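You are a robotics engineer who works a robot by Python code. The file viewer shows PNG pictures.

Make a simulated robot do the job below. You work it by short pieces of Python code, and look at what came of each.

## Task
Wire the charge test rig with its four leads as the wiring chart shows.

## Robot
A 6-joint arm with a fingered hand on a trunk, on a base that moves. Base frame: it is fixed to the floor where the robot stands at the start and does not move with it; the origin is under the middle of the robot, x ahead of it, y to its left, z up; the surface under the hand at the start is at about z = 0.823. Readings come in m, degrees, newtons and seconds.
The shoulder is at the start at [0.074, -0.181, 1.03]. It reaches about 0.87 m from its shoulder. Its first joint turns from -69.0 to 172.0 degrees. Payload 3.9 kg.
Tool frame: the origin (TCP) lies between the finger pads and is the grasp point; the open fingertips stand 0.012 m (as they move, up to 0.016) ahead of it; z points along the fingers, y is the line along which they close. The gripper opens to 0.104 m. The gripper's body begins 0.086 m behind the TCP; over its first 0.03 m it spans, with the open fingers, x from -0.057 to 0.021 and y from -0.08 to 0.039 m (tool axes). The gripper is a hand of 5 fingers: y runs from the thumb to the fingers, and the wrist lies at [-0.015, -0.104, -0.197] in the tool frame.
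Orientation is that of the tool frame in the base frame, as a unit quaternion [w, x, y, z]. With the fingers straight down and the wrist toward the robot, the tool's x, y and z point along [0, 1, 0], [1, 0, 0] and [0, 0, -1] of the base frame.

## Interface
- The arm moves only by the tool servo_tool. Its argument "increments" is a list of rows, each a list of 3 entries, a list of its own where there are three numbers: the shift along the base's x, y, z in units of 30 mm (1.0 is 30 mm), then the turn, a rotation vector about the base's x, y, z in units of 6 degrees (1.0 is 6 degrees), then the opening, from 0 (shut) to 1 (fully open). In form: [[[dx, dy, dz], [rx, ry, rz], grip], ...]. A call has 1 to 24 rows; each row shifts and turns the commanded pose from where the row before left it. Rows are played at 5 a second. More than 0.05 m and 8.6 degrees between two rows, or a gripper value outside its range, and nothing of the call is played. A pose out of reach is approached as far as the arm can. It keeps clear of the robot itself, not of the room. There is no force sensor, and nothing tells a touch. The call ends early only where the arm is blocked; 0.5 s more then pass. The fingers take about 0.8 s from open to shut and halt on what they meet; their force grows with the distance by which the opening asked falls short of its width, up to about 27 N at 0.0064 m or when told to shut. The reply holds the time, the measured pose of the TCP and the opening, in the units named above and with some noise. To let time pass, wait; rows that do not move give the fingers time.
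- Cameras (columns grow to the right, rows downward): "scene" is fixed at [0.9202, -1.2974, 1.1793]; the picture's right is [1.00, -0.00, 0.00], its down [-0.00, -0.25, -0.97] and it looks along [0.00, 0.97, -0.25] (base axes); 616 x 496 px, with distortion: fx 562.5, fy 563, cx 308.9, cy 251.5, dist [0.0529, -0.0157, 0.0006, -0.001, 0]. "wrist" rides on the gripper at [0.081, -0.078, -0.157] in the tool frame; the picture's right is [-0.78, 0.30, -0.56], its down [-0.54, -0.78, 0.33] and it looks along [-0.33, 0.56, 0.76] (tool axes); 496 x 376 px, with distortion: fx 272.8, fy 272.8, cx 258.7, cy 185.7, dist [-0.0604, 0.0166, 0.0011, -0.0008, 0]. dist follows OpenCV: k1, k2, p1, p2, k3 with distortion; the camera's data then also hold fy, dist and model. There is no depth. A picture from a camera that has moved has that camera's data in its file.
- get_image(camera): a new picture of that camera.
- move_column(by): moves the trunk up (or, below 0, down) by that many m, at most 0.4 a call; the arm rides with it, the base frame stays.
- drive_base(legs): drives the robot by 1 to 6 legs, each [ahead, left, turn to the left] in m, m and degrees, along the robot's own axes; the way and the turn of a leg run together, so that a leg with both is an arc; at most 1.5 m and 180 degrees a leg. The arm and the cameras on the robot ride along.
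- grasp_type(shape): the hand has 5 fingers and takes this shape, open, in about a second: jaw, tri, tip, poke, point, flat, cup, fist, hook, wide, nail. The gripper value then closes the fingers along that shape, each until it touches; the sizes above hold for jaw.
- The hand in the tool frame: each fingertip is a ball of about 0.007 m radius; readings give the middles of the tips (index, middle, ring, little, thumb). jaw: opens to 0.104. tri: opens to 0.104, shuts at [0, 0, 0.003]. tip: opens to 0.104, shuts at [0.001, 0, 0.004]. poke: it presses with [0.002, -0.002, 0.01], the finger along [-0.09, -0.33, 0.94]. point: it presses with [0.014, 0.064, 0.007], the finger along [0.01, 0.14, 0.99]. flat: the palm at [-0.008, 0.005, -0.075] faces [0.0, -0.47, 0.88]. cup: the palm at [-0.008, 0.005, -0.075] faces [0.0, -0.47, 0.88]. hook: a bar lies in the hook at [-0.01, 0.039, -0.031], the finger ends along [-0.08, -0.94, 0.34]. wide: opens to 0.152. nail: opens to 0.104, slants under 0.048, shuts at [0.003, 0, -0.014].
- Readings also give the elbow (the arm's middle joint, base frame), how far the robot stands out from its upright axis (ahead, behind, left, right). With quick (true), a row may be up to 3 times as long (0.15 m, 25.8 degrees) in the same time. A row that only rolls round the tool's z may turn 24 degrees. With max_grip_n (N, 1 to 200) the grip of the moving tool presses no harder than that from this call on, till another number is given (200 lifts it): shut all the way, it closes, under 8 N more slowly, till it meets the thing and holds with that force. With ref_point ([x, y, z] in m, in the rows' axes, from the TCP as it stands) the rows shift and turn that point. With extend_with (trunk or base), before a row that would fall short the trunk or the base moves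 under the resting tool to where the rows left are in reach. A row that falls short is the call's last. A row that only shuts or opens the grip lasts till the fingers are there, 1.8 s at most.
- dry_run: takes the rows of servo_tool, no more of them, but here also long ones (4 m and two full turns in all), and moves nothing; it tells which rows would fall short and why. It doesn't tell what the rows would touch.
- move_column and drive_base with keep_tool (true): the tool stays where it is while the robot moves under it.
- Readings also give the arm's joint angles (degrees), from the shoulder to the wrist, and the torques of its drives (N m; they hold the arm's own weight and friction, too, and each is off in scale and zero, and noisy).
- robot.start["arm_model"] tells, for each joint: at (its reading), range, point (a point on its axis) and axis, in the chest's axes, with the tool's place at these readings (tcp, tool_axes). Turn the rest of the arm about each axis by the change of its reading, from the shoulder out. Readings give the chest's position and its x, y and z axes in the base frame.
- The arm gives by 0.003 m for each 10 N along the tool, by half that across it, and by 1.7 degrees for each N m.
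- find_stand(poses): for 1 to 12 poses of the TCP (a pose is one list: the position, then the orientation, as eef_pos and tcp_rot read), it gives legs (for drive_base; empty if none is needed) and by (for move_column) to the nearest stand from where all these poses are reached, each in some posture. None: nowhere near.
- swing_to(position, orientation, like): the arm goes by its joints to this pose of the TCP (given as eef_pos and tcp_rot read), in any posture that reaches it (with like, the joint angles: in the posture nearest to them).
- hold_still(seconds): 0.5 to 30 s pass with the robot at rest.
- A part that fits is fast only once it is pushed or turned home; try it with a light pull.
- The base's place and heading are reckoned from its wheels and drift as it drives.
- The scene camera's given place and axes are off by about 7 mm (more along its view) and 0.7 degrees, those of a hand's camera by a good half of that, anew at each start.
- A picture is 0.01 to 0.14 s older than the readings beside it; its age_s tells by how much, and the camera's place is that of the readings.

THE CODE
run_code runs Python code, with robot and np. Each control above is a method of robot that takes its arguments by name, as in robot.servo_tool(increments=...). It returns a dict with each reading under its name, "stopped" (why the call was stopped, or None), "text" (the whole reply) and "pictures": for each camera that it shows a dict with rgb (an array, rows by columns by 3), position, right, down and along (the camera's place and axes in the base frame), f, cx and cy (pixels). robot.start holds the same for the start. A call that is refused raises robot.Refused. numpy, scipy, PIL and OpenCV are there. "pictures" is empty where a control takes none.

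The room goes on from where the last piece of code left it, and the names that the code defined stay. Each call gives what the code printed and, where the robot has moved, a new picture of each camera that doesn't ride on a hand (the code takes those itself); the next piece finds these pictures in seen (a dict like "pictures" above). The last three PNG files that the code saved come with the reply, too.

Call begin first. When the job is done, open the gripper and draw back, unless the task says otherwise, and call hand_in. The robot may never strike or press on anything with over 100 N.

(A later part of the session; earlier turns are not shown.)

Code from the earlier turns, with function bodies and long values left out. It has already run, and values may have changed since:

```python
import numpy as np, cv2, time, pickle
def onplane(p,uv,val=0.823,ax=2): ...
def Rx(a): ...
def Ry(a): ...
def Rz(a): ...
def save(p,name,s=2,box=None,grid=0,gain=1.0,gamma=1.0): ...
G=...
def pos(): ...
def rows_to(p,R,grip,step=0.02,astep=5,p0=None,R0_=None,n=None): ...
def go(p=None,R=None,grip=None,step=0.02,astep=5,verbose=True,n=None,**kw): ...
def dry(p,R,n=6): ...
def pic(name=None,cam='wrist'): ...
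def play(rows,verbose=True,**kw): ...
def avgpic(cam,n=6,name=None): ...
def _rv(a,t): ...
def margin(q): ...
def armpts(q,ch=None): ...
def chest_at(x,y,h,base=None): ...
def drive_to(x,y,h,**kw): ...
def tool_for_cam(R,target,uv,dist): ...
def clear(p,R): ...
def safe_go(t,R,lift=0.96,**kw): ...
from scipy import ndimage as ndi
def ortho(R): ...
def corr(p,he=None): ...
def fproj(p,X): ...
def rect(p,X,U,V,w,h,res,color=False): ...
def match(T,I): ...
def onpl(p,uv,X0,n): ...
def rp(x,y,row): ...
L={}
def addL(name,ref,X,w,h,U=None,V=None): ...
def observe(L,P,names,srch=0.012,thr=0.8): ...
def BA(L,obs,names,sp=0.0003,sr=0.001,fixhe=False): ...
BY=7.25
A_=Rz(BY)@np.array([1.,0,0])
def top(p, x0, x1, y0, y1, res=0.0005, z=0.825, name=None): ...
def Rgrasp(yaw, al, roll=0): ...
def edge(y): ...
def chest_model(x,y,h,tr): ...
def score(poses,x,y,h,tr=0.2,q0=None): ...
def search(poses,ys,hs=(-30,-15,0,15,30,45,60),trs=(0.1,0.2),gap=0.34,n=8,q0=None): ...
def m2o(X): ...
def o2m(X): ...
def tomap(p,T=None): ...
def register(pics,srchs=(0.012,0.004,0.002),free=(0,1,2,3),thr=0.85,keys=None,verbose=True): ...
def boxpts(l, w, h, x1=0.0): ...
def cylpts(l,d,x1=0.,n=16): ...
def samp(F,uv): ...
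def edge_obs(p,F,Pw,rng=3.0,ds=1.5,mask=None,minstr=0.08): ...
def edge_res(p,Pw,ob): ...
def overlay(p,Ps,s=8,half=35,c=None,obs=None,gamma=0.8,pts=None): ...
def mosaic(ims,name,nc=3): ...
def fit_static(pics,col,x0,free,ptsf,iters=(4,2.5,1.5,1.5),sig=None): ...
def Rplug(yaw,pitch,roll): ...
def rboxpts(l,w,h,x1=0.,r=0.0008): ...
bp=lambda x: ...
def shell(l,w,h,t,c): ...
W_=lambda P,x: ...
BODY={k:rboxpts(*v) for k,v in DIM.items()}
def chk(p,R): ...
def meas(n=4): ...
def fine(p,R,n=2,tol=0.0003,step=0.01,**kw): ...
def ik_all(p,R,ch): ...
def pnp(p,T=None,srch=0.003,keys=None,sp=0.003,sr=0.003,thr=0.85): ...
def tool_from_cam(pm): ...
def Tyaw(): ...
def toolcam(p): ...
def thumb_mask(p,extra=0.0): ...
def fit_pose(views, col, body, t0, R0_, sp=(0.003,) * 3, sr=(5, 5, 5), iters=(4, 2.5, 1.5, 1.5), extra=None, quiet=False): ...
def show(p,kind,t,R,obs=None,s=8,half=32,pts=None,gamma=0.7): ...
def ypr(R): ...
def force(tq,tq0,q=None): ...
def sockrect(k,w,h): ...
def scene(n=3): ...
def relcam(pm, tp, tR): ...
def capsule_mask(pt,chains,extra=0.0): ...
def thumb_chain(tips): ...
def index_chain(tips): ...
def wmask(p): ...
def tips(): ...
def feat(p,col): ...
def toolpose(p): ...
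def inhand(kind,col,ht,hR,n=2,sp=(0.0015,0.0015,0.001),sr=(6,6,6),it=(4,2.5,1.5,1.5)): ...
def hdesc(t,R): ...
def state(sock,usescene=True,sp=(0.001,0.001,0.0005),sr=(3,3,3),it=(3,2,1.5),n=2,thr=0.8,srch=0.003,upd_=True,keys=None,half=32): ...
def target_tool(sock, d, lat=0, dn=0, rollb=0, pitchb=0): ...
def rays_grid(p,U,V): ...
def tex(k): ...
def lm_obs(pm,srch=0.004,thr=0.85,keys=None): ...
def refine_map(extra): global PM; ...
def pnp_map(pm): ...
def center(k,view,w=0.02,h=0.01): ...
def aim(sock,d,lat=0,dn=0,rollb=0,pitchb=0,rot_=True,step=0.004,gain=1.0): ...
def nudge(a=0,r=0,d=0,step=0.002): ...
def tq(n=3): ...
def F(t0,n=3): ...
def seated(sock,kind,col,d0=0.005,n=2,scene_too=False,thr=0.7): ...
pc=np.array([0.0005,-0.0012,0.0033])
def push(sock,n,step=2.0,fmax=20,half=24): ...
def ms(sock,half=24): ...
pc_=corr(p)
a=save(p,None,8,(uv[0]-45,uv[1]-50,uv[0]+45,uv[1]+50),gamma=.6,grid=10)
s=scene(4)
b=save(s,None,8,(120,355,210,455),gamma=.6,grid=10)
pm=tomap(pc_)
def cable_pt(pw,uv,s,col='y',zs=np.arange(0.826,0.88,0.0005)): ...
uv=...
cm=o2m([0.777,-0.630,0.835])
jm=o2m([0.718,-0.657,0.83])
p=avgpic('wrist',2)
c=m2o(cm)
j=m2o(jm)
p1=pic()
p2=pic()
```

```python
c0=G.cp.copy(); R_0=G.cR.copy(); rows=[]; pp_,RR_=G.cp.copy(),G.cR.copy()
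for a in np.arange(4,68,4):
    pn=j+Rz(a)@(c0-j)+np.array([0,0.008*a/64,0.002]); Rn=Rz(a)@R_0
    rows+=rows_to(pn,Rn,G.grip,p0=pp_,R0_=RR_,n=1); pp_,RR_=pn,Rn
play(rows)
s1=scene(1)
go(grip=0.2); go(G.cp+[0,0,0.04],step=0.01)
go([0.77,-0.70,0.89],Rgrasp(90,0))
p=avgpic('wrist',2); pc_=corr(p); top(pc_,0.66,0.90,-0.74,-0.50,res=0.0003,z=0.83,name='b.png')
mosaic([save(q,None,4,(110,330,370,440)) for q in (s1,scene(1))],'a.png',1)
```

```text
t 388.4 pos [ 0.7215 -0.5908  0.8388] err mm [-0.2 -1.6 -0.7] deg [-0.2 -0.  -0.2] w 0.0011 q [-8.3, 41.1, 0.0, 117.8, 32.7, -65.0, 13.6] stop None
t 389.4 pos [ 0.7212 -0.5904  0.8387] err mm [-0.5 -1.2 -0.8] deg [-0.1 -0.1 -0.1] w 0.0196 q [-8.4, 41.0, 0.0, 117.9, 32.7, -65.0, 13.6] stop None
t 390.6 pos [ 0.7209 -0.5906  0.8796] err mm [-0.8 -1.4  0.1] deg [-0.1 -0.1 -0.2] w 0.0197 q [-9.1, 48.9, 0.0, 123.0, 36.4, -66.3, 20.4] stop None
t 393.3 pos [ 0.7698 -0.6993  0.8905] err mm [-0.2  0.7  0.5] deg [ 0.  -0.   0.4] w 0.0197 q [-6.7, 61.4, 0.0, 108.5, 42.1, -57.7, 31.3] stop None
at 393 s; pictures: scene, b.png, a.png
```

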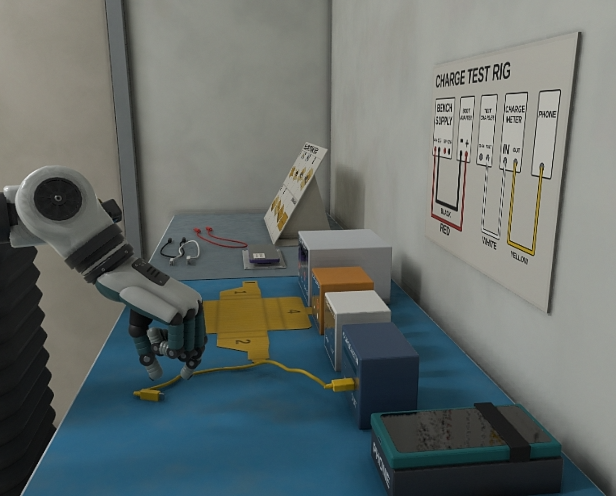

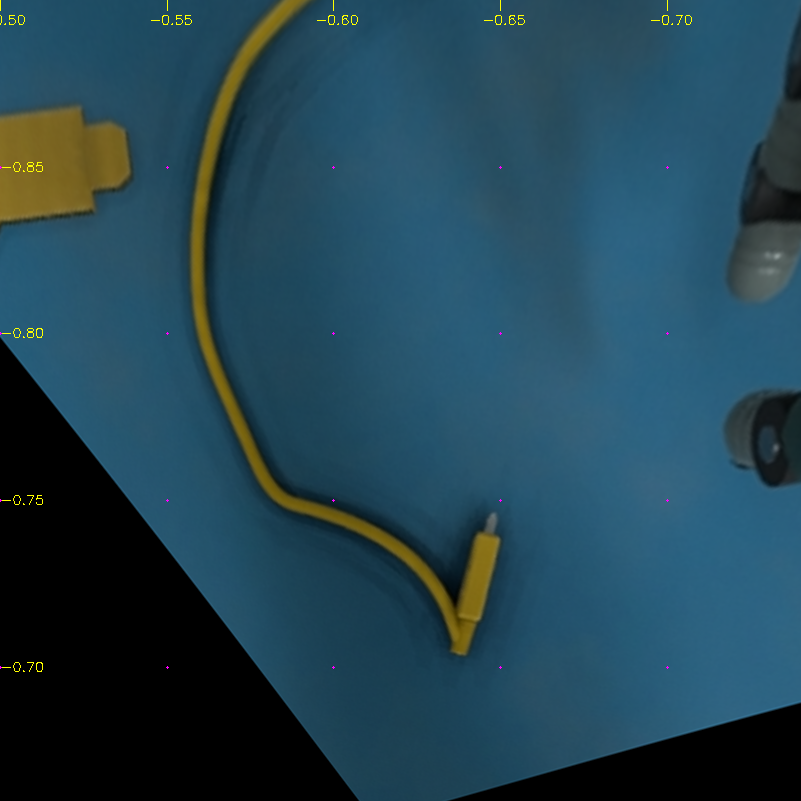

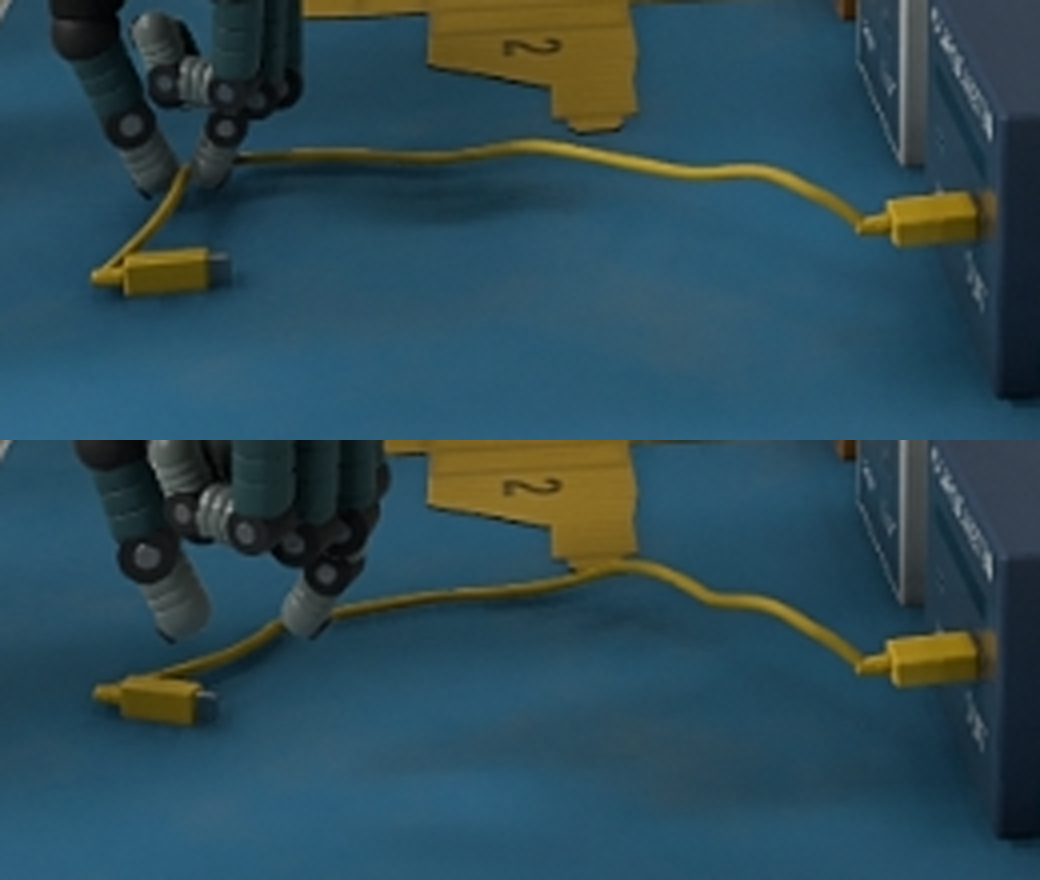

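```python
G.kind='C'; G.col='y'
t,R,o=fit_pose([(pc_,None)],'y',BODY['C'],np.array([0.7385,-0.6468,0.8295]),Rplug(-14.5,0,90),sp=(.004,.004,.0003),sr=(6,5,2))
print(t,ypr(R)); ims=[show(pc_,'C',t,R,o[0])]
ya=ypr(R)[0]; tgt=t-0.006*R[:,0]
chk([tgt[0],tgt[1],0.86],Rgrasp(ya,33,-2))
go([0.77,-0.67,0.885],Rgrasp(40,20),grip=0.14)
dry([tgt[0],tgt[1],0.855],Rgrasp(ya,33,-2),12);
mosaic(ims,'a.png')
```

```text
dx [ 0.48  0.64  0.03  2.38  0.48 -0.8 ] sd [0.19 0.08 0.3  0.36 0.27 1.77] n [58] med 0.09
[ 0.739  -0.6462  0.8295] [-14.    0.8  92.4]
[ 0.733 -0.645  0.86 ] [5, 8, 0, 101, -41, -93, 119] 0.0 elbow [ 0.3513 -0.5246  0.9203]
t 395.9 pos [ 0.769  -0.668   0.8847] err mm [-1.   2.  -0.3] deg [-0.1 -0.3  0.2] w 0.0143 q [-4.2, 41.6, 0.0, 113.2, 9.8, -74.8, 83.5] stop None
every row is in reach
fingertips at the last pose, as now bent (base frame): [[0.732, -0.66, 0.852], [0.701, -0.632, 0.889], [0.685, -0.625, 0.887], [0.672, -0.62, 0.886], [0.738, -0.631, 0.852]]
at 396 s; pictures: scene, a.png
```

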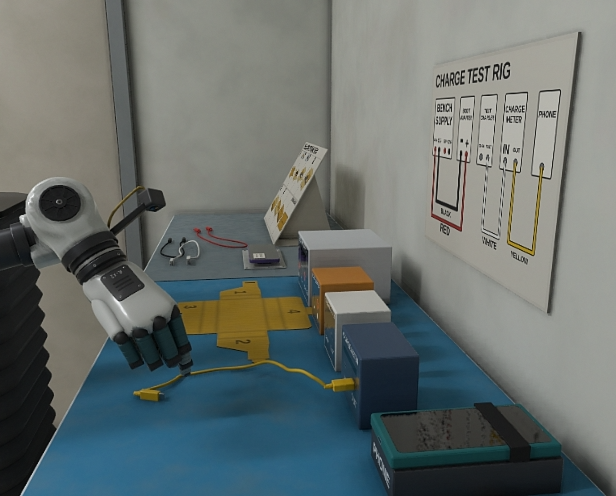

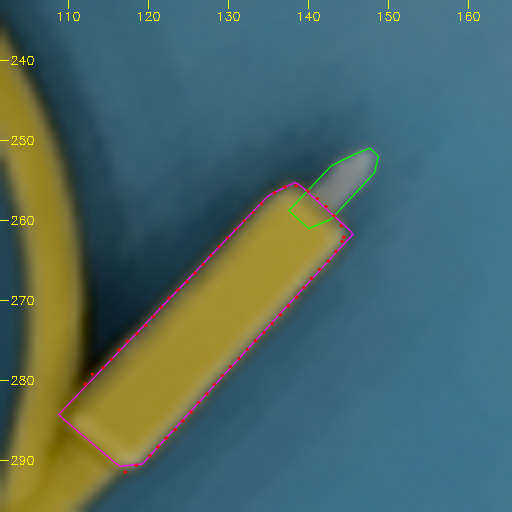

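```python
def onmat(kind,col,t,R,sr=(6,5,2),mask=True,sp=0.004,it=(5,3,2,1.5),half=40):
    p=avgpic('wrist',2); pc_=corr(p)
    t,R,o=fit_pose([(pc_,thumb_mask(p) if mask else None)],col,BODY[kind],t,R,sp=(sp,sp,.0004),sr=sr,iters=it,quiet=True)
    tp,Rt=toolpose(p); G.ht=Rt.T@(t-tp); G.hR=Rt.T@R
    rel=G.hR.T@(pc-G.ht); print('plug',t,ypr(R),'pinch rel plug mm',np.round(rel*1e3,1),'tcp z %.4f'%tp[2])
    return t,R,rel,show(pc_,kind,t,R,o[0],half=half,s=6)
go([tgt[0],tgt[1],0.856],Rgrasp(ya,33,-2),step=0.012)
t,R,rel,im1=onmat('C','y',t,R)
d=R@np.array([-0.003-rel[0],0,-rel[2]]); d[2]=0
go(G.cp+d+[0,0,-0.010],step=0.005); t0=tq(2)
go([G.cp[0],G.cp[1],0.8372],step=0.003); print(F(t0,1))
t,R,rel,im2=onmat('C','y',t,R)
mosaic([im1,im2],'a.png')
```

```text
t 398.6 pos [ 0.7319 -0.6448  0.8556] err mm [-1.3 -0.1 -0.4] deg [-0.2  0.2 -0.2] w 0.0143 q [4.5, 7.8, 0.0, 101.7, -41.1, -92.8, 119.0] stop None
plug [ 0.7393 -0.645   0.8295] [-13.    0.8  92.2] pinch rel plug mm [-4.7 23.2  0.5] tcp z 0.8553
t 399.5 pos [ 0.7339 -0.6441  0.8468] err mm [-1.   0.5  0.8] deg [-0.1  0.4 -0.2] w 0.0143 q [4.4, 7.7, 0.0, 100.2, -41.2, -91.5, 120.0] stop None
t 401.4 pos [ 0.7344 -0.6443  0.8372] err mm [-0.5  0.3 -0. ] deg [-0.1  0.4 -0.2] w 0.0143 q [3.9, 7.5, 0.0, 98.9, -41.4, -90.2, 121.2] stop None
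[0.4 0.5 0.4]
plug [ 0.7379 -0.6457  0.8295] [-13.2  -1.4  92.9] pinch rel plug mm [-3.5  5.5 -0.1] tcp z 0.8374
at 402 s; pictures: scene, a.png
```

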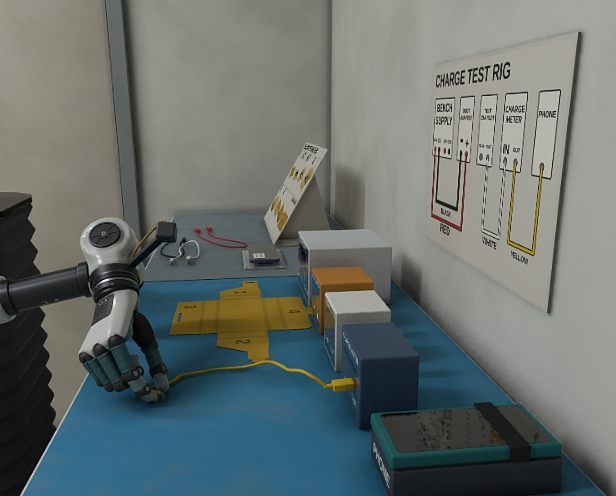

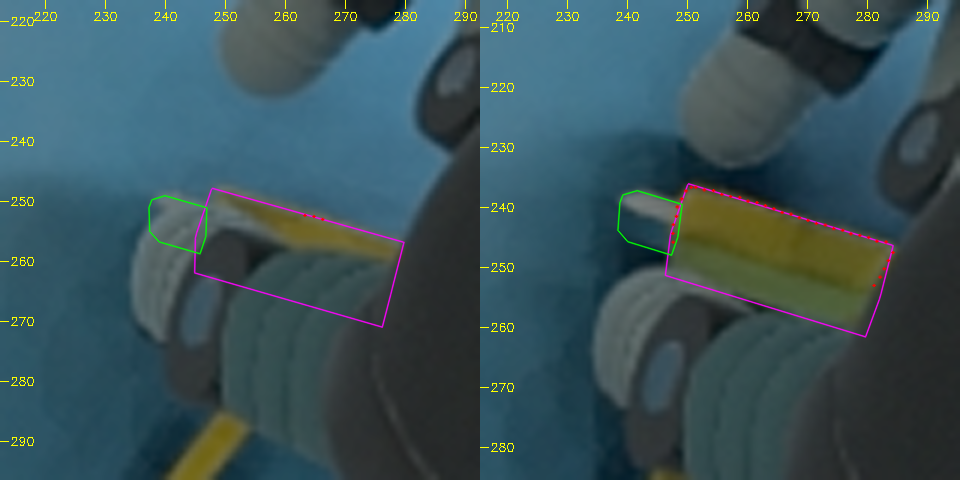

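```python
def touchdown(t0,fmin=0.9,dz=0.0008,n=8):
    for i in range(n):
        go(G.cp+[0,0,-dz],verbose=False); f=F(t0,1); print('z cmd %.4f read %.4f'%(G.cp[2],pos()[2]),f)
        if f[2]<-fmin: return True
    return False
go(G.cp-R[:,0]*[1,1,0]*0.011,step=0.003)
t,R,rel,im1=onmat('C','y',t,R)
t0=tq(2); touchdown(t0)
t,R,rel,im2=onmat('C','y',t,R)
mosaic([im1,im2],'a.png')
```

```text
t 403.1 pos [ 0.7228 -0.6425  0.8372] err mm [-1.4 -0.4 -0. ] deg [-0.1  0.4 -0.2] w 0.0143 q [2.1, 7.1, 0.0, 101.0, -41.8, -90.5, 121.1] stop None
plug [ 0.738  -0.6457  0.8295] [-12.7  -1.4  92.9] pinch rel plug mm [-14.5   5.2   0.1] tcp z 0.8369
z cmd 0.8364 read 0.8367 [0.3 0.9 0.3]
z cmd 0.8356 read 0.8380 [ 0.1 -0.4 -1.5]
plug [ 0.738  -0.6459  0.8295] [-12.5  -1.4  92.9] pinch rel plug mm [-13.3   4.6   0.7] tcp z 0.8363
at 406 s; pictures: scene, a.png
```

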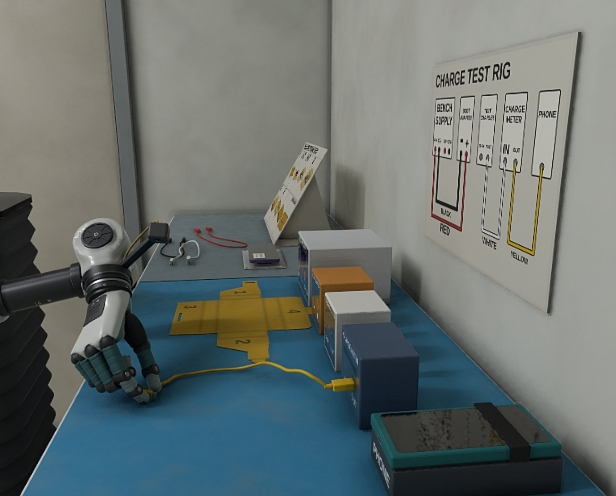

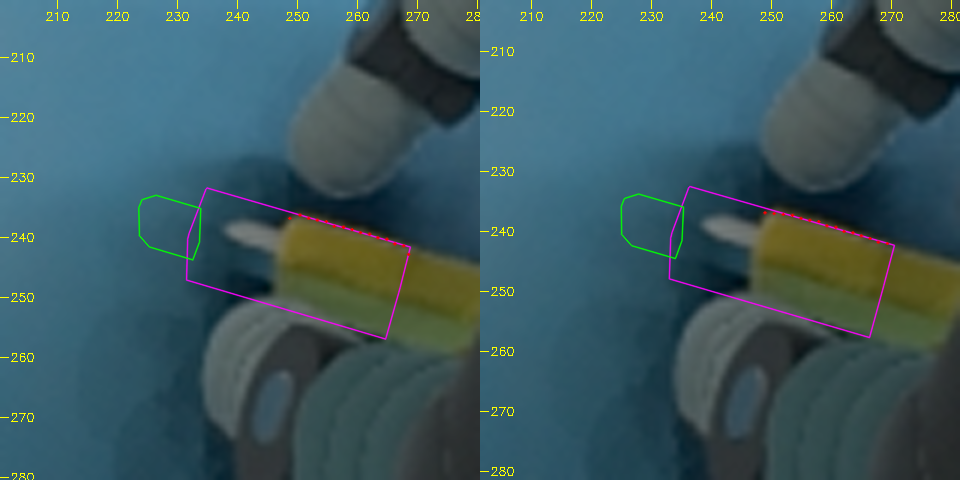

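```python
go(G.cp+[0,0,0.0008],verbose=False)
go(grip=0.0,max_grip_n=4); tips(); p1=pic()
go(G.cp+[0,0,0.004],verbose=False)
go([0.735,-0.75,0.843],Rgrasp(-15,33,-2),step=0.008); p2=pic(); s2=scene(1)
mosaic([save(p,None,4,(170,170,330,330),gamma=.7) for p in (p1,p2)],'a.png'); save(s2,'b.png',4,(100,330,380,470));
```

```text
t 408.2 pos [ 0.7228 -0.6426  0.8367] err mm [-1.4 -0.5  0.3] deg [-0.2  0.2 -0.1] w 0.0001 q [2.2, 7.1, 0.0, 100.8, -41.8, -90.5, 121.2] stop None
idx [1.  7.1 5.1] mid [ -9.1  -4.2 -52.8] th [  0.6 -11.6   4. ] w 0.0001
t 411.9 pos [ 0.7325 -0.7499  0.8446] err mm [-2.5  0.1  1.6] deg [ 0.   0.1 -0.1] w 0.0001 q [-0.5, 27.3, 0.0, 99.0, -21.9, -89.8, 127.7] stop None
at 412 s; pictures: scene, a.png, b.png
```

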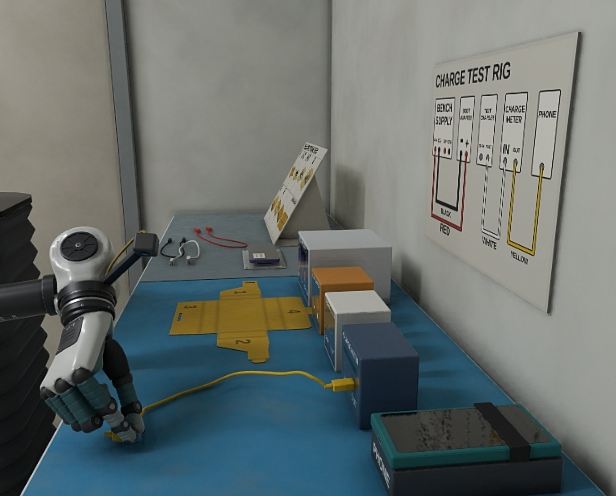

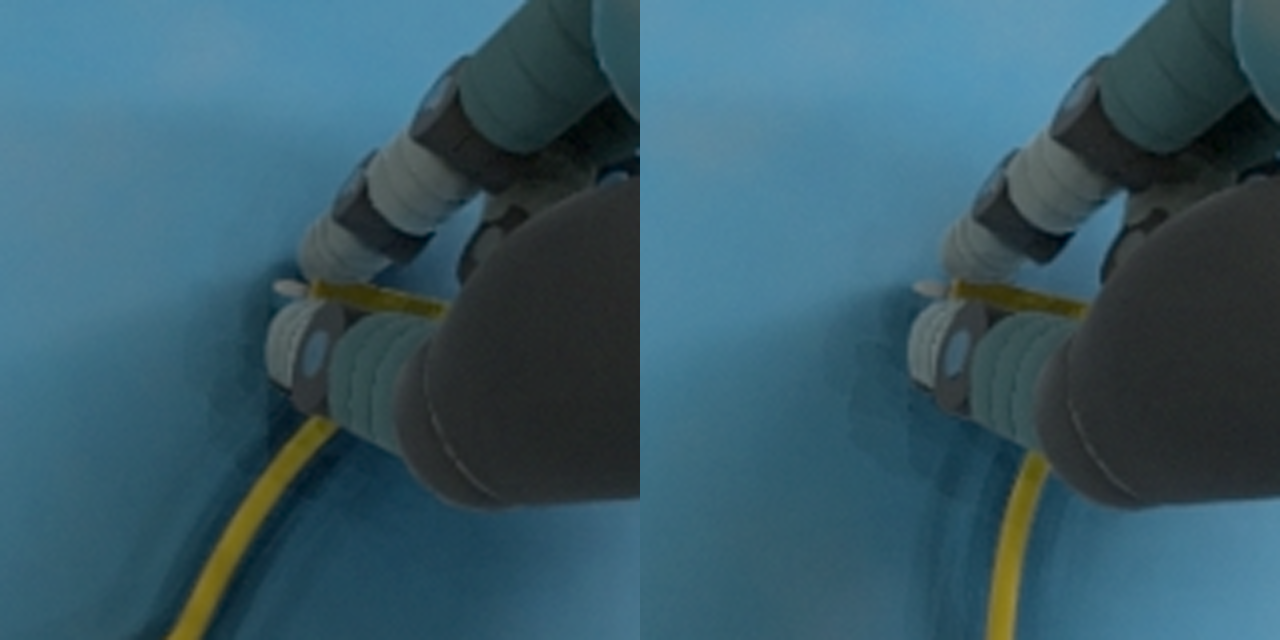

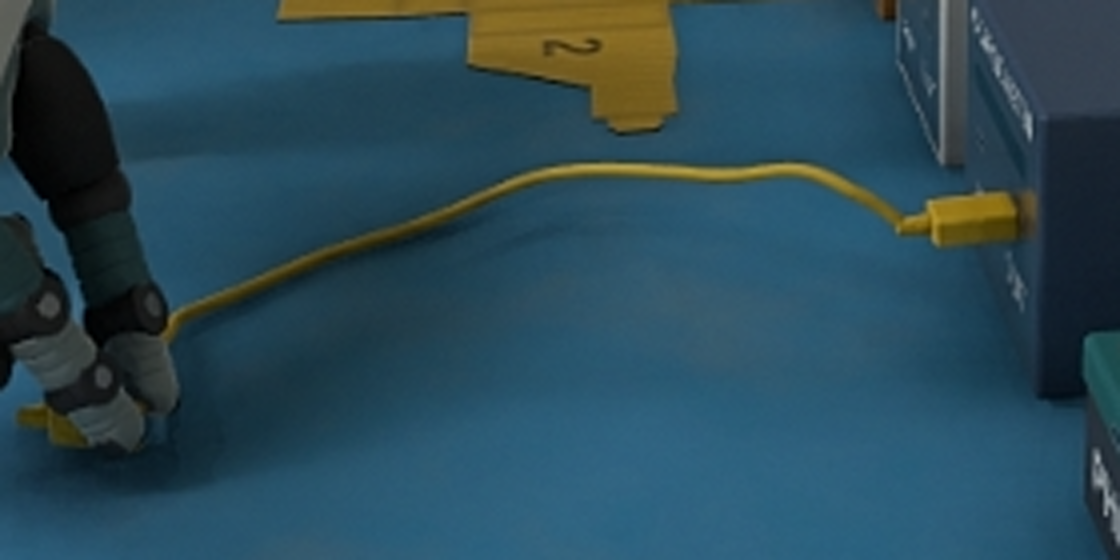

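```python
go([0.76,-0.80,0.843],Rgrasp(-10,33,-2),step=0.008)
go([0.82,-0.80,0.843],Rgrasp(0,33,-2),step=0.008)
go([0.82,-0.80,0.838],step=0.003); p1=pic()
go(grip=0.13); p2=pic()
go(G.cp+[0,0,0.03],step=0.006); p3=avgpic('wrist',2)
mosaic([save(p,None,3,(170,170,330,330),gamma=.7) for p in (p1,p2,p3)],'a.png'); save(scene(2),'b.png',4,(100,330,400,496));
```

```text
t 413.7 pos [ 0.76   -0.7994  0.8429] err mm [ 0.   0.6 -0.1] deg [ 0.2 -0.1 -0.2] w 0.0001 q [-0.4, 36.0, 0.0, 93.0, -13.0, -80.6, 127.3] stop None
t 416.1 pos [ 0.8191 -0.8001  0.8423] err mm [-0.9 -0.1 -0.7] deg [ 0.2  0.4 -0.1] w 0.0001 q [8.4, 34.5, 0.0, 82.6, -11.4, -69.0, 115.6] stop None
t 416.9 pos [ 0.8202 -0.8     0.8386] err mm [0.2 0.  0.6] deg [ 0.2  0.4 -0.1] w 0.0001 q [8.6, 34.1, 0.0, 81.8, -11.9, -68.3, 115.7] stop None
t 418.2 pos [ 0.82   -0.7999  0.8385] err mm [-0.   0.1  0.5] deg [ 0.2  0.4 -0.1] w 0.0131 q [8.5, 34.1, 0.0, 81.8, -11.9, -68.4, 115.8] stop None
t 419.6 pos [ 0.8189 -0.7999  0.8683] err mm [-1.1  0.1  0.3] deg [ 0.2  0.4 -0.1] w 0.0127 q [8.7, 36.6, 0.0, 86.3, -9.0, -72.8, 114.5] stop None
at 420 s; pictures: scene, a.png, b.png
```

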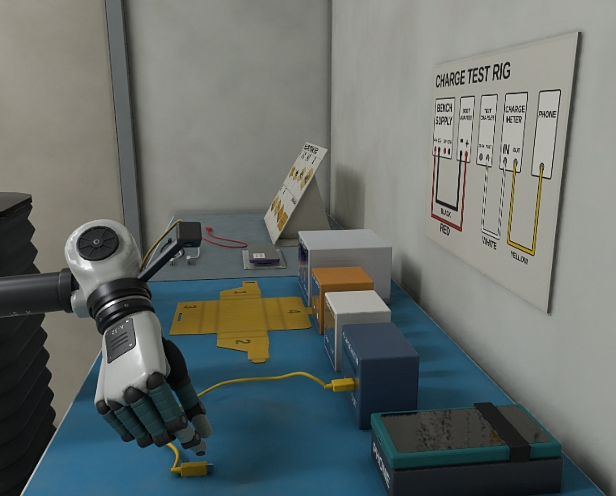

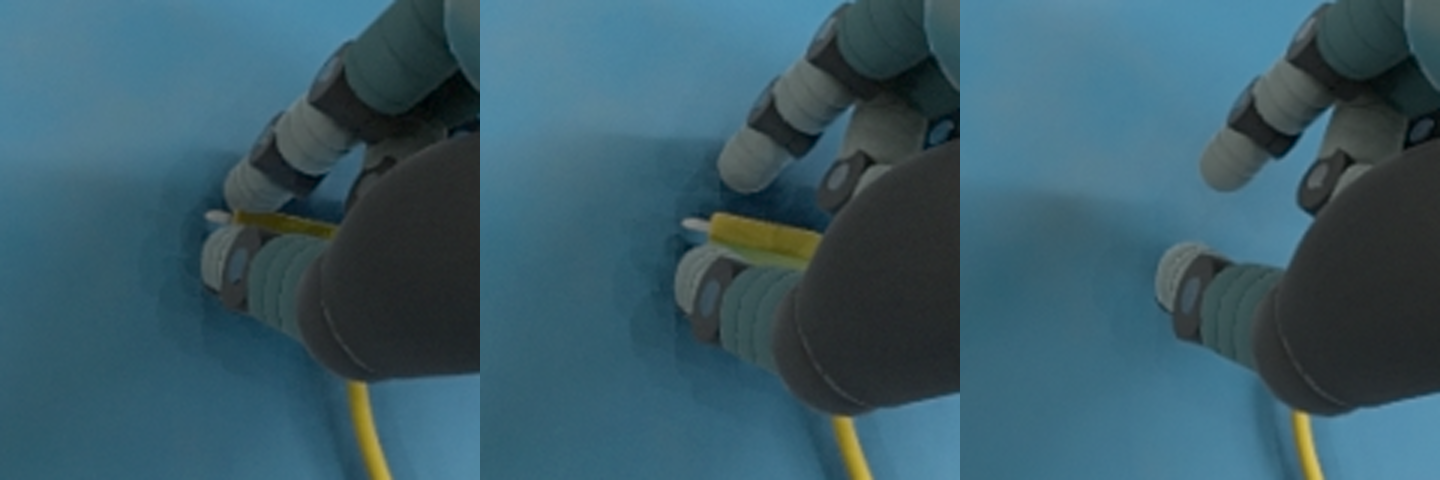

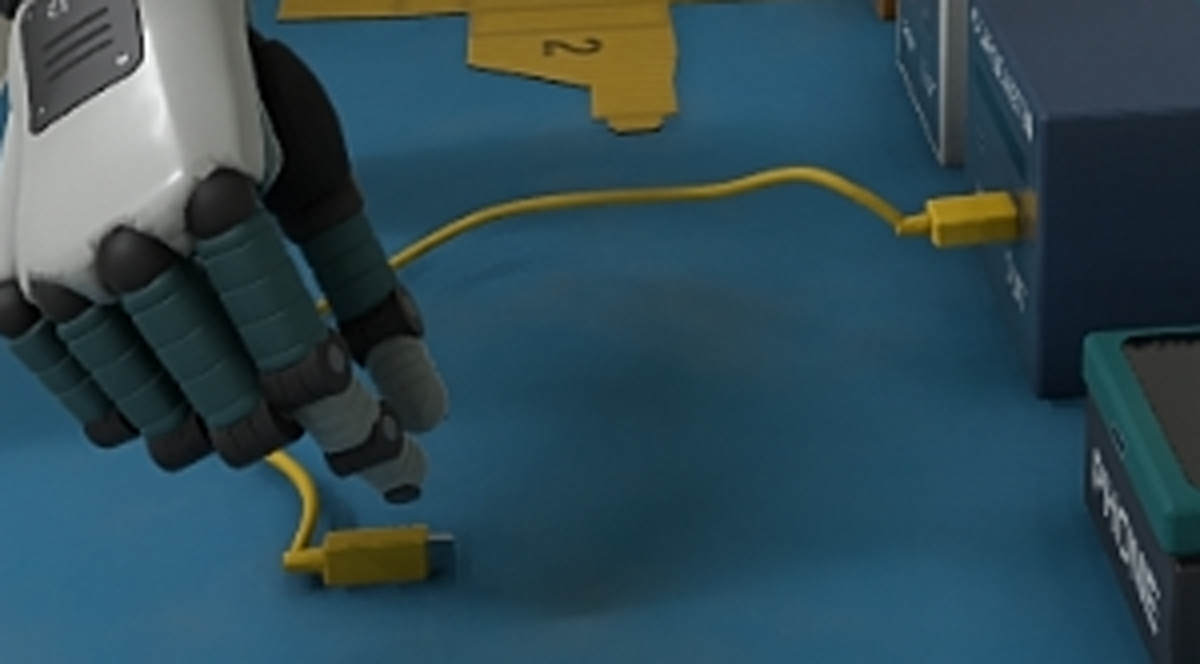

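```python
s=scene(2)
t,R,o=fit_pose([(s,None)],'y',BODY['C'],onplane(s,(206.5,468.5),0.8294),Rplug(0,0,90),sp=(.004,.004,.0002),sr=(3,8,2)); print(t,ypr(R)); tm,Rm=t,R
go([0.86,-0.79,0.90],Rgrasp(20,30))
drive_to(0.283,-0.60,24,keep_tool=True)
p=avgpic('wrist',2); register([p],srchs=(0.012,0.004),thr=0.75)
t=m2o(tm); R=G.T[0]@Rm; ya=ypr(R)[0]; tgt=t-0.0152*R[:,0]
chk([tgt[0],tgt[1],0.836],Rgrasp(ya,33,-2)); chk(m2o(L['sPH']['X'])-0.02*A_,Rgrasp(BY,35,88))
dry([tgt[0],tgt[1],0.836],Rgrasp(ya,33,-2),8);
```

```text
dx [-0.99  1.22  0.    1.99  2.27  0.87] sd [0.2  0.35 0.2  2.16 2.09 1.43] n [47] med 0.12
[ 0.8169 -0.7921  0.8294] [ 2.3 -0.9 92. ]
t 421.0 pos [ 0.8605 -0.7895  0.9014] err mm [0.5 0.5 1.4] deg [0.2 0.2 0.2] w 0.0126 q [13.1, 43.0, 0.0, 85.7, 9.2, -65.3, 92.4] stop None
base [0.281, -0.6029, 24.9] None []
t 429.7 pos [ 0.8616 -0.7816  0.901 ] err mm [0. 0. 0.] deg [0. 0. 0.] w 0.0126 q [5.7, 14.4, 0.0, 111.8, -25.8, -91.8, 100.0] stop None
[['sPH', 'tPH']] dx mm [-0.3096  6.7577 -0.1353] yaw 0.01083172235872977 rms px 0.035806873698008966
[['sPH', 'tPH']] dx mm [ 0.0579 -0.0561 -0.079 ] yaw 0.009604803426745322 rms px 0.028408753824680406
[ 0.809 -0.792  0.836] [-1, 4, 0, 103, -44, -89, 120] 0.0 elbow [ 0.4012 -0.7767  0.9149]
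[ 0.98  -0.806  0.868] [19, 47, 0, 65, 90, -63, 113] 0.0 elbow [ 0.5653 -0.9421  1.0418]
every row is in reach
fingertips at the last pose, as now bent (base frame): [[0.812, -0.806, 0.833], [0.776, -0.788, 0.872], [0.758, -0.786, 0.869], [0.745, -0.786, 0.868], [0.81, -0.777, 0.833]]
at 430 s; pictures: scene
```

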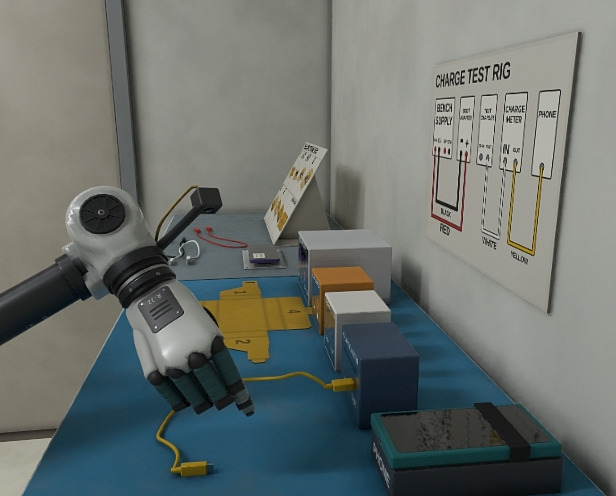

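```python
go([tgt[0],tgt[1],0.852],Rgrasp(ya,33,-1),grip=0.2,step=0.012)
t,R,rel,im1=onmat('C','y',t,R)
d=R@np.array([-0.0135-rel[0],0,-rel[2]]); d[2]=0
go(G.cp+d+[0,0,-0.008],step=0.005)
go([G.cp[0],G.cp[1],0.839],grip=0.13,step=0.003)
t,R,rel,im2=onmat('C','y',t,R)
d=R@np.array([-0.0135-rel[0],0,-rel[2]]); d[2]=0; go(G.cp+d,verbose=False)
t0=tq(2); touchdown(t0)
t,R,rel,im3=onmat('C','y',t,R); print(hdesc(G.ht,G.hR))
go(grip=0.0,max_grip_n=4); tips()
G.ht,G.hR,p,im4=inhand('C','y',G.ht,G.hR)
mosaic([im1,im2,im3,cv2.resize(im4,(480,480))],'a.png',2)
```

```text
t 432.2 pos [ 0.8105 -0.7922  0.8511] err mm [ 1.   0.2 -0.9] deg [ 0.1 -0.  -0.2] w 0.0177 q [0.0, 4.7, 0.0, 107.0, -42.8, -91.6, 117.6] stop None
plug [ 0.8254 -0.7911  0.83  ] [ 5.7  0.2 90.8] pinch rel plug mm [-13.1  18.1  -0.9] tcp z 0.8508
t 433.1 pos [ 0.8093 -0.792   0.8439] err mm [ 0.1  1.3 -0.1] deg [ 0.1  0.1 -0. ] w 0.0177 q [-0.5, 4.8, 0.0, 106.0, -42.7, -90.5, 118.7] stop None
t 434.0 pos [ 0.8103 -0.7929  0.8384] err mm [ 1.1  0.4 -0.6] deg [ 0.1  0.  -0.2] w 0.0153 q [-0.9, 4.8, 0.0, 105.4, -42.7, -89.8, 119.4] stop None
plug [ 0.8236 -0.791   0.8302] [ 4.9  1.7 91.5] pinch rel plug mm [-14.2   4.8   0.9] tcp z 0.8379
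z cmd 0.8382 read 0.8376 [0.7 0.8 0.5]
z cmd 0.8374 read 0.8369 [-0.1  0.6  0.1]
z cmd 0.8366 read 0.8369 [0.8 1.1 0.6]
z cmd 0.8358 read 0.8365 [ 0.5  0.5 -0. ]
z cmd 0.8350 read 0.8353 [ 1.   0.9 -0.4]
z cmd 0.8342 read 0.8352 [ 0.2  0.5 -3.3]
plug [ 0.8249 -0.7914  0.8304] [ 3.9  2.7 90.1] pinch rel plug mm [-13.7   2.1  -0.4] tcp z 0.8356
in tool [10.39 -1.18 13.02] alpha 35.7 yaw -1.5 roll 1.0
t 442.3 pos [ 0.8093 -0.7922  0.835 ] err mm [-0.5  0.1  0.8] deg [ 0.1 -0.1 -0.2] w 0.0028 q [-0.9, 4.6, 0.0, 104.7, -42.7, -89.2, 119.9] stop None
idx [1.2 6.6 4.1] mid [ -7.9  -3.5 -51.1] th [  0.7 -11.7   2.1] w 0.0028
in tool [10.91 -3.   13.19] alpha 34.3 yaw -1.7 roll -5.1 tips [  1.2   6.6   4.1   0.7 -11.7   2.1] 0.0028
at 442 s; pictures: scene, a.png
```

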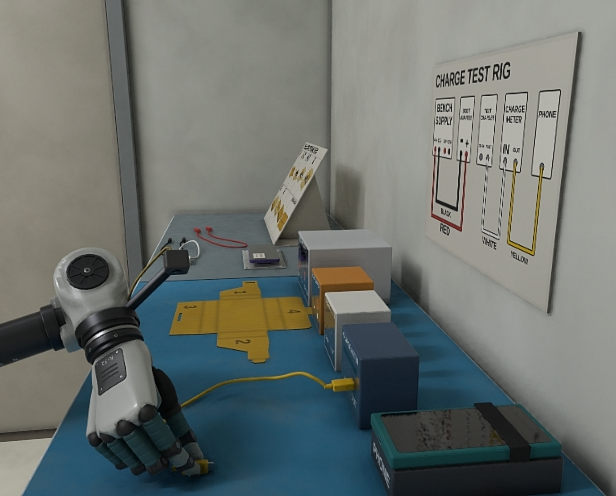

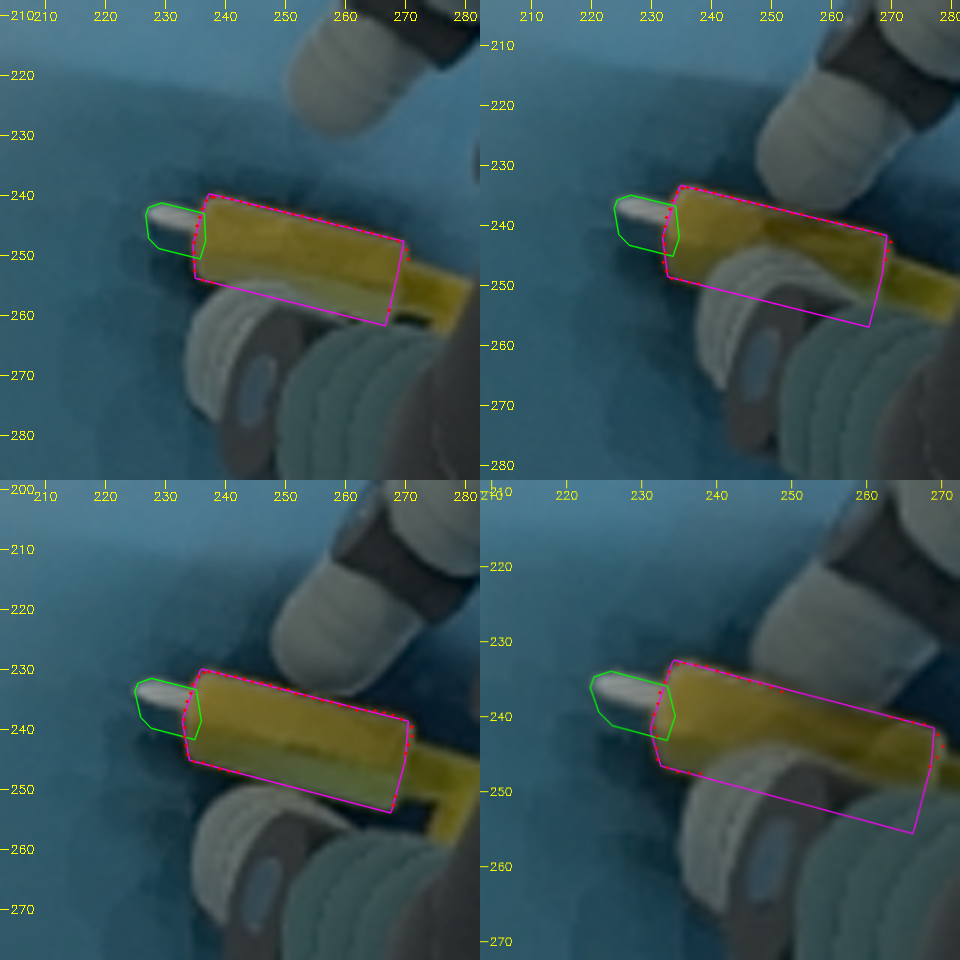

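```python
go(G.cp+[0,0,0.015],step=0.005)
go(max_grip_n=6)
G.ht,G.hR,p,im=inhand('C','y',G.ht,G.hR)
go([0.92,-0.80,0.878],Rgrasp(BY+3,34,0),step=0.01)
ims=state('sPH',sp=(.002,)*3,sr=(5,5,5),it=(4,3,2,1.5),thr=0.7,srch=0.004)
go([0.92,-0.80,0.885],Rgrasp(BY,34,42),step=0.01,astep=4)
ims+=state('sPH',usescene=2,sp=(.001,)*3,sr=(4,4,4),it=(3,2,1.5),thr=0.7,srch=0.004)
mosaic(ims,'a.png',2)
```

```text
t 443.6 pos [ 0.8097 -0.791   0.8492] err mm [-0.1  1.3  0. ] deg [-0.   0.  -0.1] w 0.0015 q [-0.2, 4.7, 0.0, 106.7, -42.7, -91.3, 117.9] stop None
t 443.9 pos [ 0.8096 -0.791   0.849 ] err mm [-0.2  1.3 -0.2] deg [-0.   0.  -0.1] w 0.0015 q [-0.2, 4.7, 0.0, 106.7, -42.7, -91.2, 118.0] stop None
in tool [10.3  -3.83 12.73] alpha 37.5 yaw -3.2 roll -6.3 tips [  1.5   8.2   4.   -0.6 -11.2   3.8] 0.0015
t 447.2 pos [ 0.9205 -0.7981  0.8769] err mm [ 0.5  1.9 -1.1] deg [-0.1 -0.1 -0.1] w 0.0035 q [13.5, 14.5, 0.0, 94.0, -30.2, -85.3, 112.8] stop None
in tool [10.77 -3.56 13.08] alpha 33.8 yaw -3.8 roll -8.8 | tip (in,right,down) mm [-55.49 -18.4   -3.36] ang [-99.    6.1  -4.7] | lm 2 pnp-read [-0.8  0.6 -0.2] th [  1.7 -11.3   2.8] n [30, 21]
t 449.9 pos [ 0.9178 -0.7985  0.8841] err mm [-2.2  1.5 -0.9] deg [-0.1  0.2 -0.1] w 0.0029 q [5.6, 42.0, 0.0, 105.1, 31.0, -81.7, 139.3] stop None
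in tool [10.05 -2.84 13.92] alpha 40.1 yaw 0.4 roll -5.6 | tip (in,right,down) mm [-56.26 -19.65 -12.26] ang [-53.7  -2.8  -5.5] | lm 2 pnp-read [ 1.2  0.3 -0.3] th [  1.7 -11.3   2.8] n [29, 21]
at 450 s; pictures: scene, a.png
```

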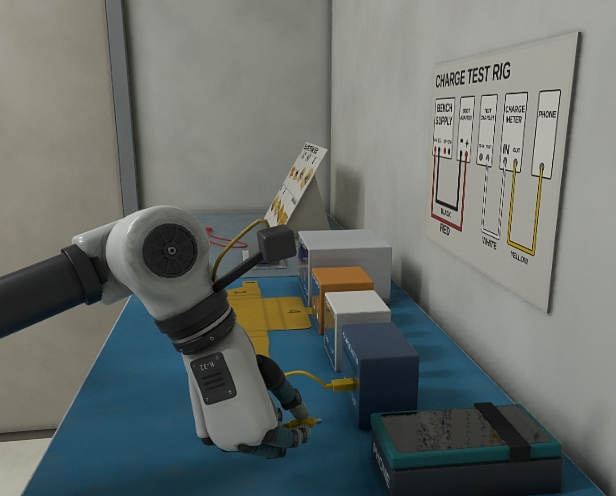

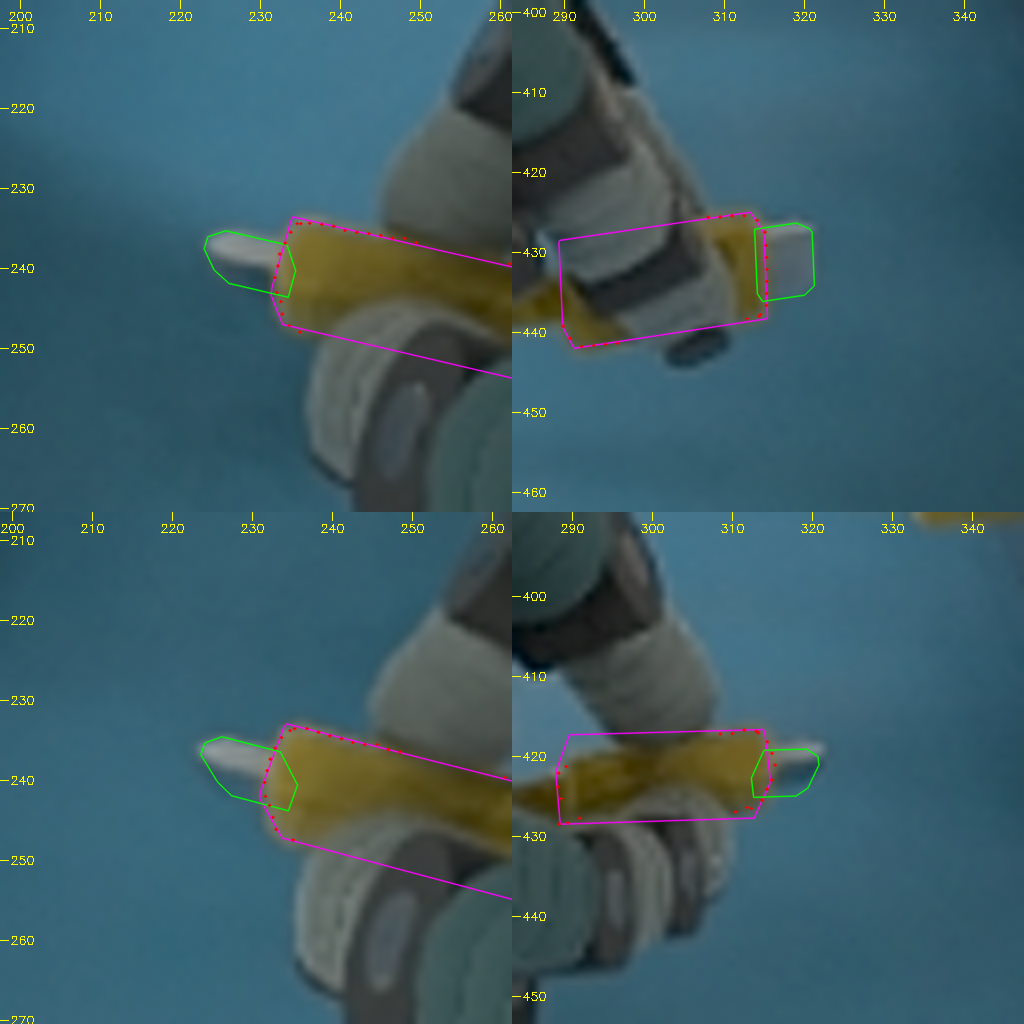

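```python
G.ht=np.array([10.6,-3.2,13.3])*1e-3
def hR_from(al,yw,ro):
    base=np.array([[np.cos(np.radians(al)),0,np.sin(np.radians(al))],[np.sin(np.radians(al)),0,-np.cos(np.radians(al))],[0,1,0]]).T
    return base@Ry(-yw)@Rx(ro)
G.hR=hR_from(34.5,-2,-7); print(hdesc(G.ht,G.hR))
aim('sPH',-0.045,0,-0.012,rollb=-9,step=0.01)
ims=state('sPH',usescene=False,sr=(2,4,1),thr=0.7,srch=0.004)
aim('sPH',-0.016,0,-0.005,rollb=-9,step=0.005)
ims+=state('sPH',usescene=False,sr=(2,4,1),thr=0.7,srch=0.004)
mosaic(ims,'a.png',2); save(G.st['p'],'b.png',2,grid=50); print(G.r['joint angles'])
```

```text
in tool [10.6 -3.2 13.3] alpha 34.5 yaw -2.0 roll -7.0
in tool [10.4  -3.24 13.19] alpha 34.9 yaw -2.4 roll -8.7 | tip (in,right,down) mm [-45.17  -2.27 -10.56] ang [-10.7   0.4  -0.1] | lm 12 pnp-read [-1.3 -1.4  0.7] th [  1.7 -11.3   2.8] n [29]
in tool [10.61 -3.31 13.13] alpha 35.2 yaw -2.0 roll -7.9 | tip (in,right,down) mm [-15.63  -0.07  -5.07] ang [-8.1 -0.4 -0.4] | lm 9 pnp-read [-0.1 -0.   0.3] th [  1.7 -11.3   2.8] n [28]
[13.6, 51.7, 0.0, 71.0, 95.6, -62.5, 116.1]
at 455 s; pictures: scene, a.png, b.png
```

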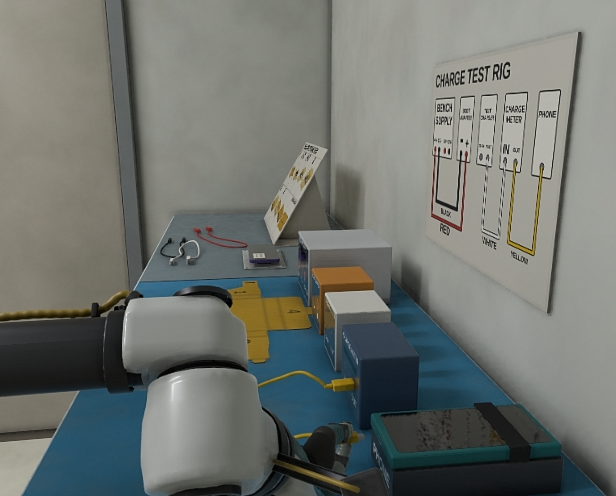

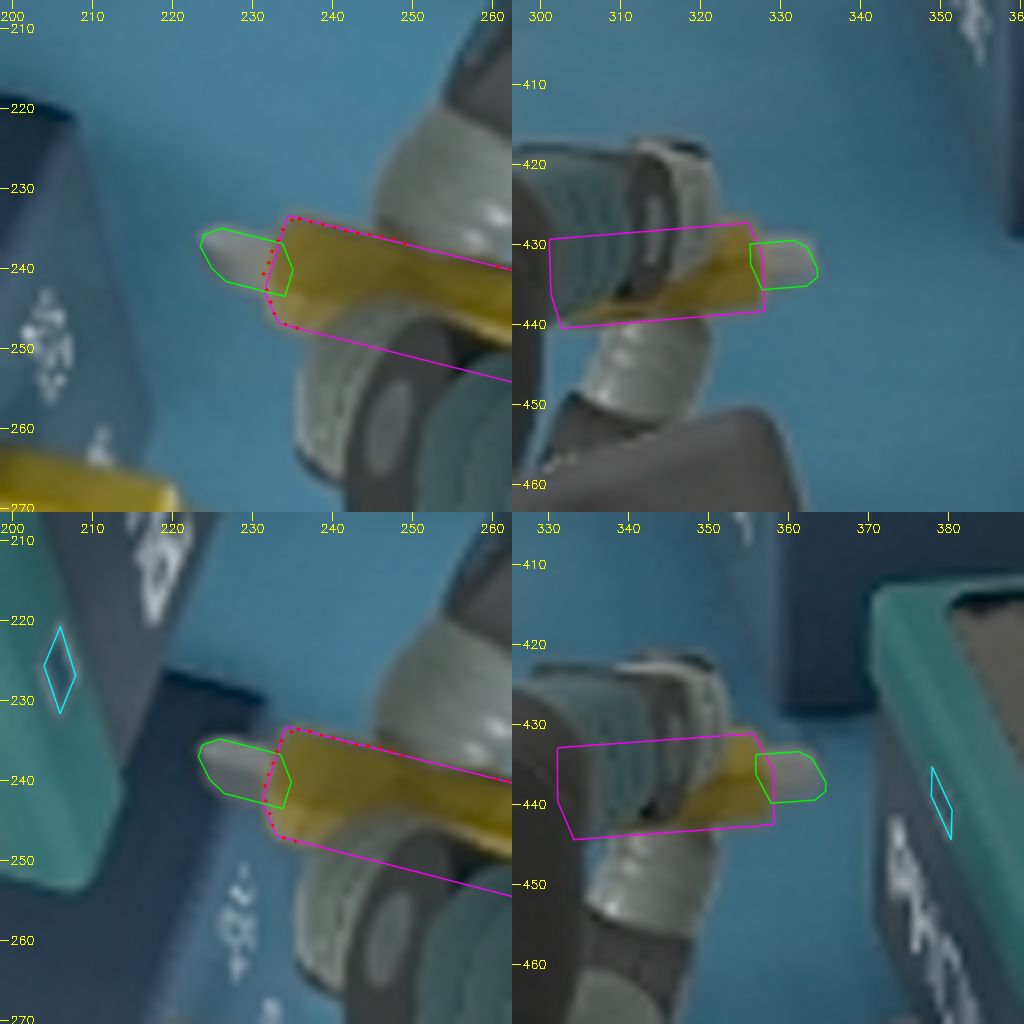

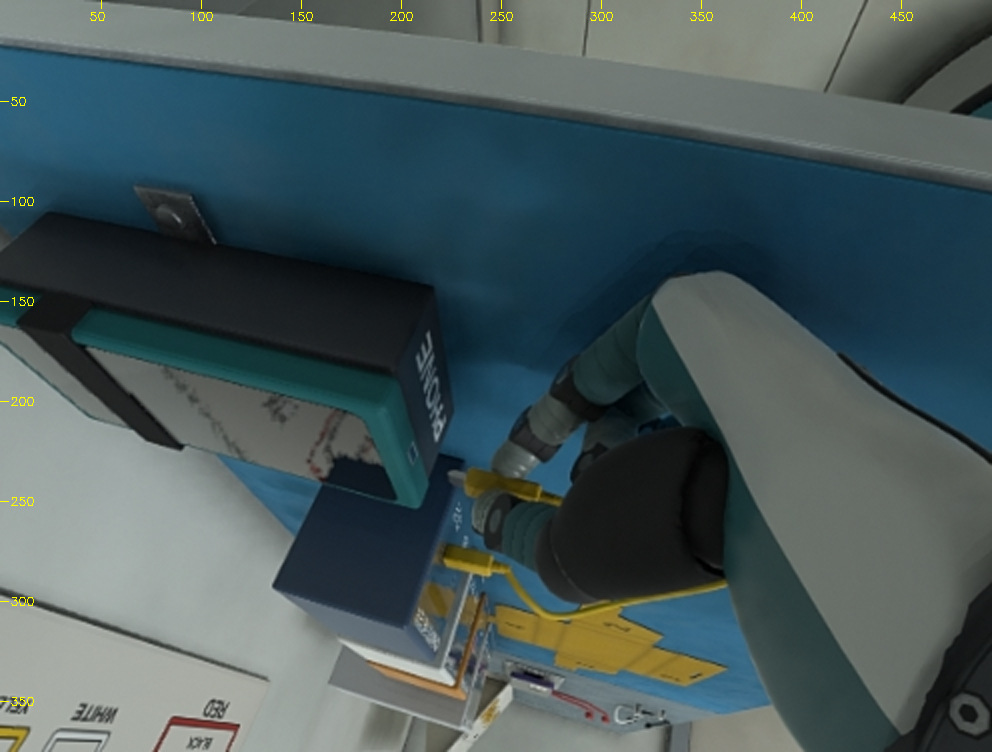

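```python
def ms(sock,half=22,sr=(1.5,3,1),sp=(.001,.001,.0005),it=(3,2,1.5),n=1): return state(sock,usescene=False,thr=0.65,half=half,n=n,sp=sp,sr=sr,it=it,srch=0.004)
t0=tq()
aim('sPH',-0.008,0,-0.002,rot_=False); print(F(t0,2)); ims=ms('sPH')
aim('sPH',-0.005,0,0,rot_=False); print(F(t0,2)); ims+=ms('sPH')
aim('sPH',-0.0025,0,0,rot_=False); print(F(t0,2)); ims+=ms('sPH',n=2)
mosaic(ims,'a.png',2)
```

```text
[-0.3  0.5 -0.2]
in tool [10.19 -3.69 13.02] alpha 35.5 yaw -3.4 roll -8.3 | tip (in,right,down) mm [-7.96 -0.35 -3.13] ang [-8.8  1.2 -0.7] | lm 9 pnp-read [ 1.6 -1.1  0.1] th [ -0.1 -11.8   4. ] n [30]
[-0.7  0.9 -0.4]
in tool [10.1  -3.94 12.91] alpha 35.3 yaw -4.5 roll -7.0 | tip (in,right,down) mm [-4.62 -0.03 -0.17] ang [-7.3  2.2 -0.5] | lm 5 pnp-read [-0.   0.4 -0.1] th [  0.6 -11.1   3. ] n [29]
[-0.9  1.2 -0.6]
in tool [10.19 -4.04 12.84] alpha 35.2 yaw -4.5 roll -6.7 | tip (in,right,down) mm [-2.57 -1.01  0.56] ang [-6.9  2.4 -0.3] | lm 8 pnp-read [ 0.3 -0.5  1.5] th [  0.6 -11.1   3. ] n [30]
at 463 s; pictures: scene, a.png
```

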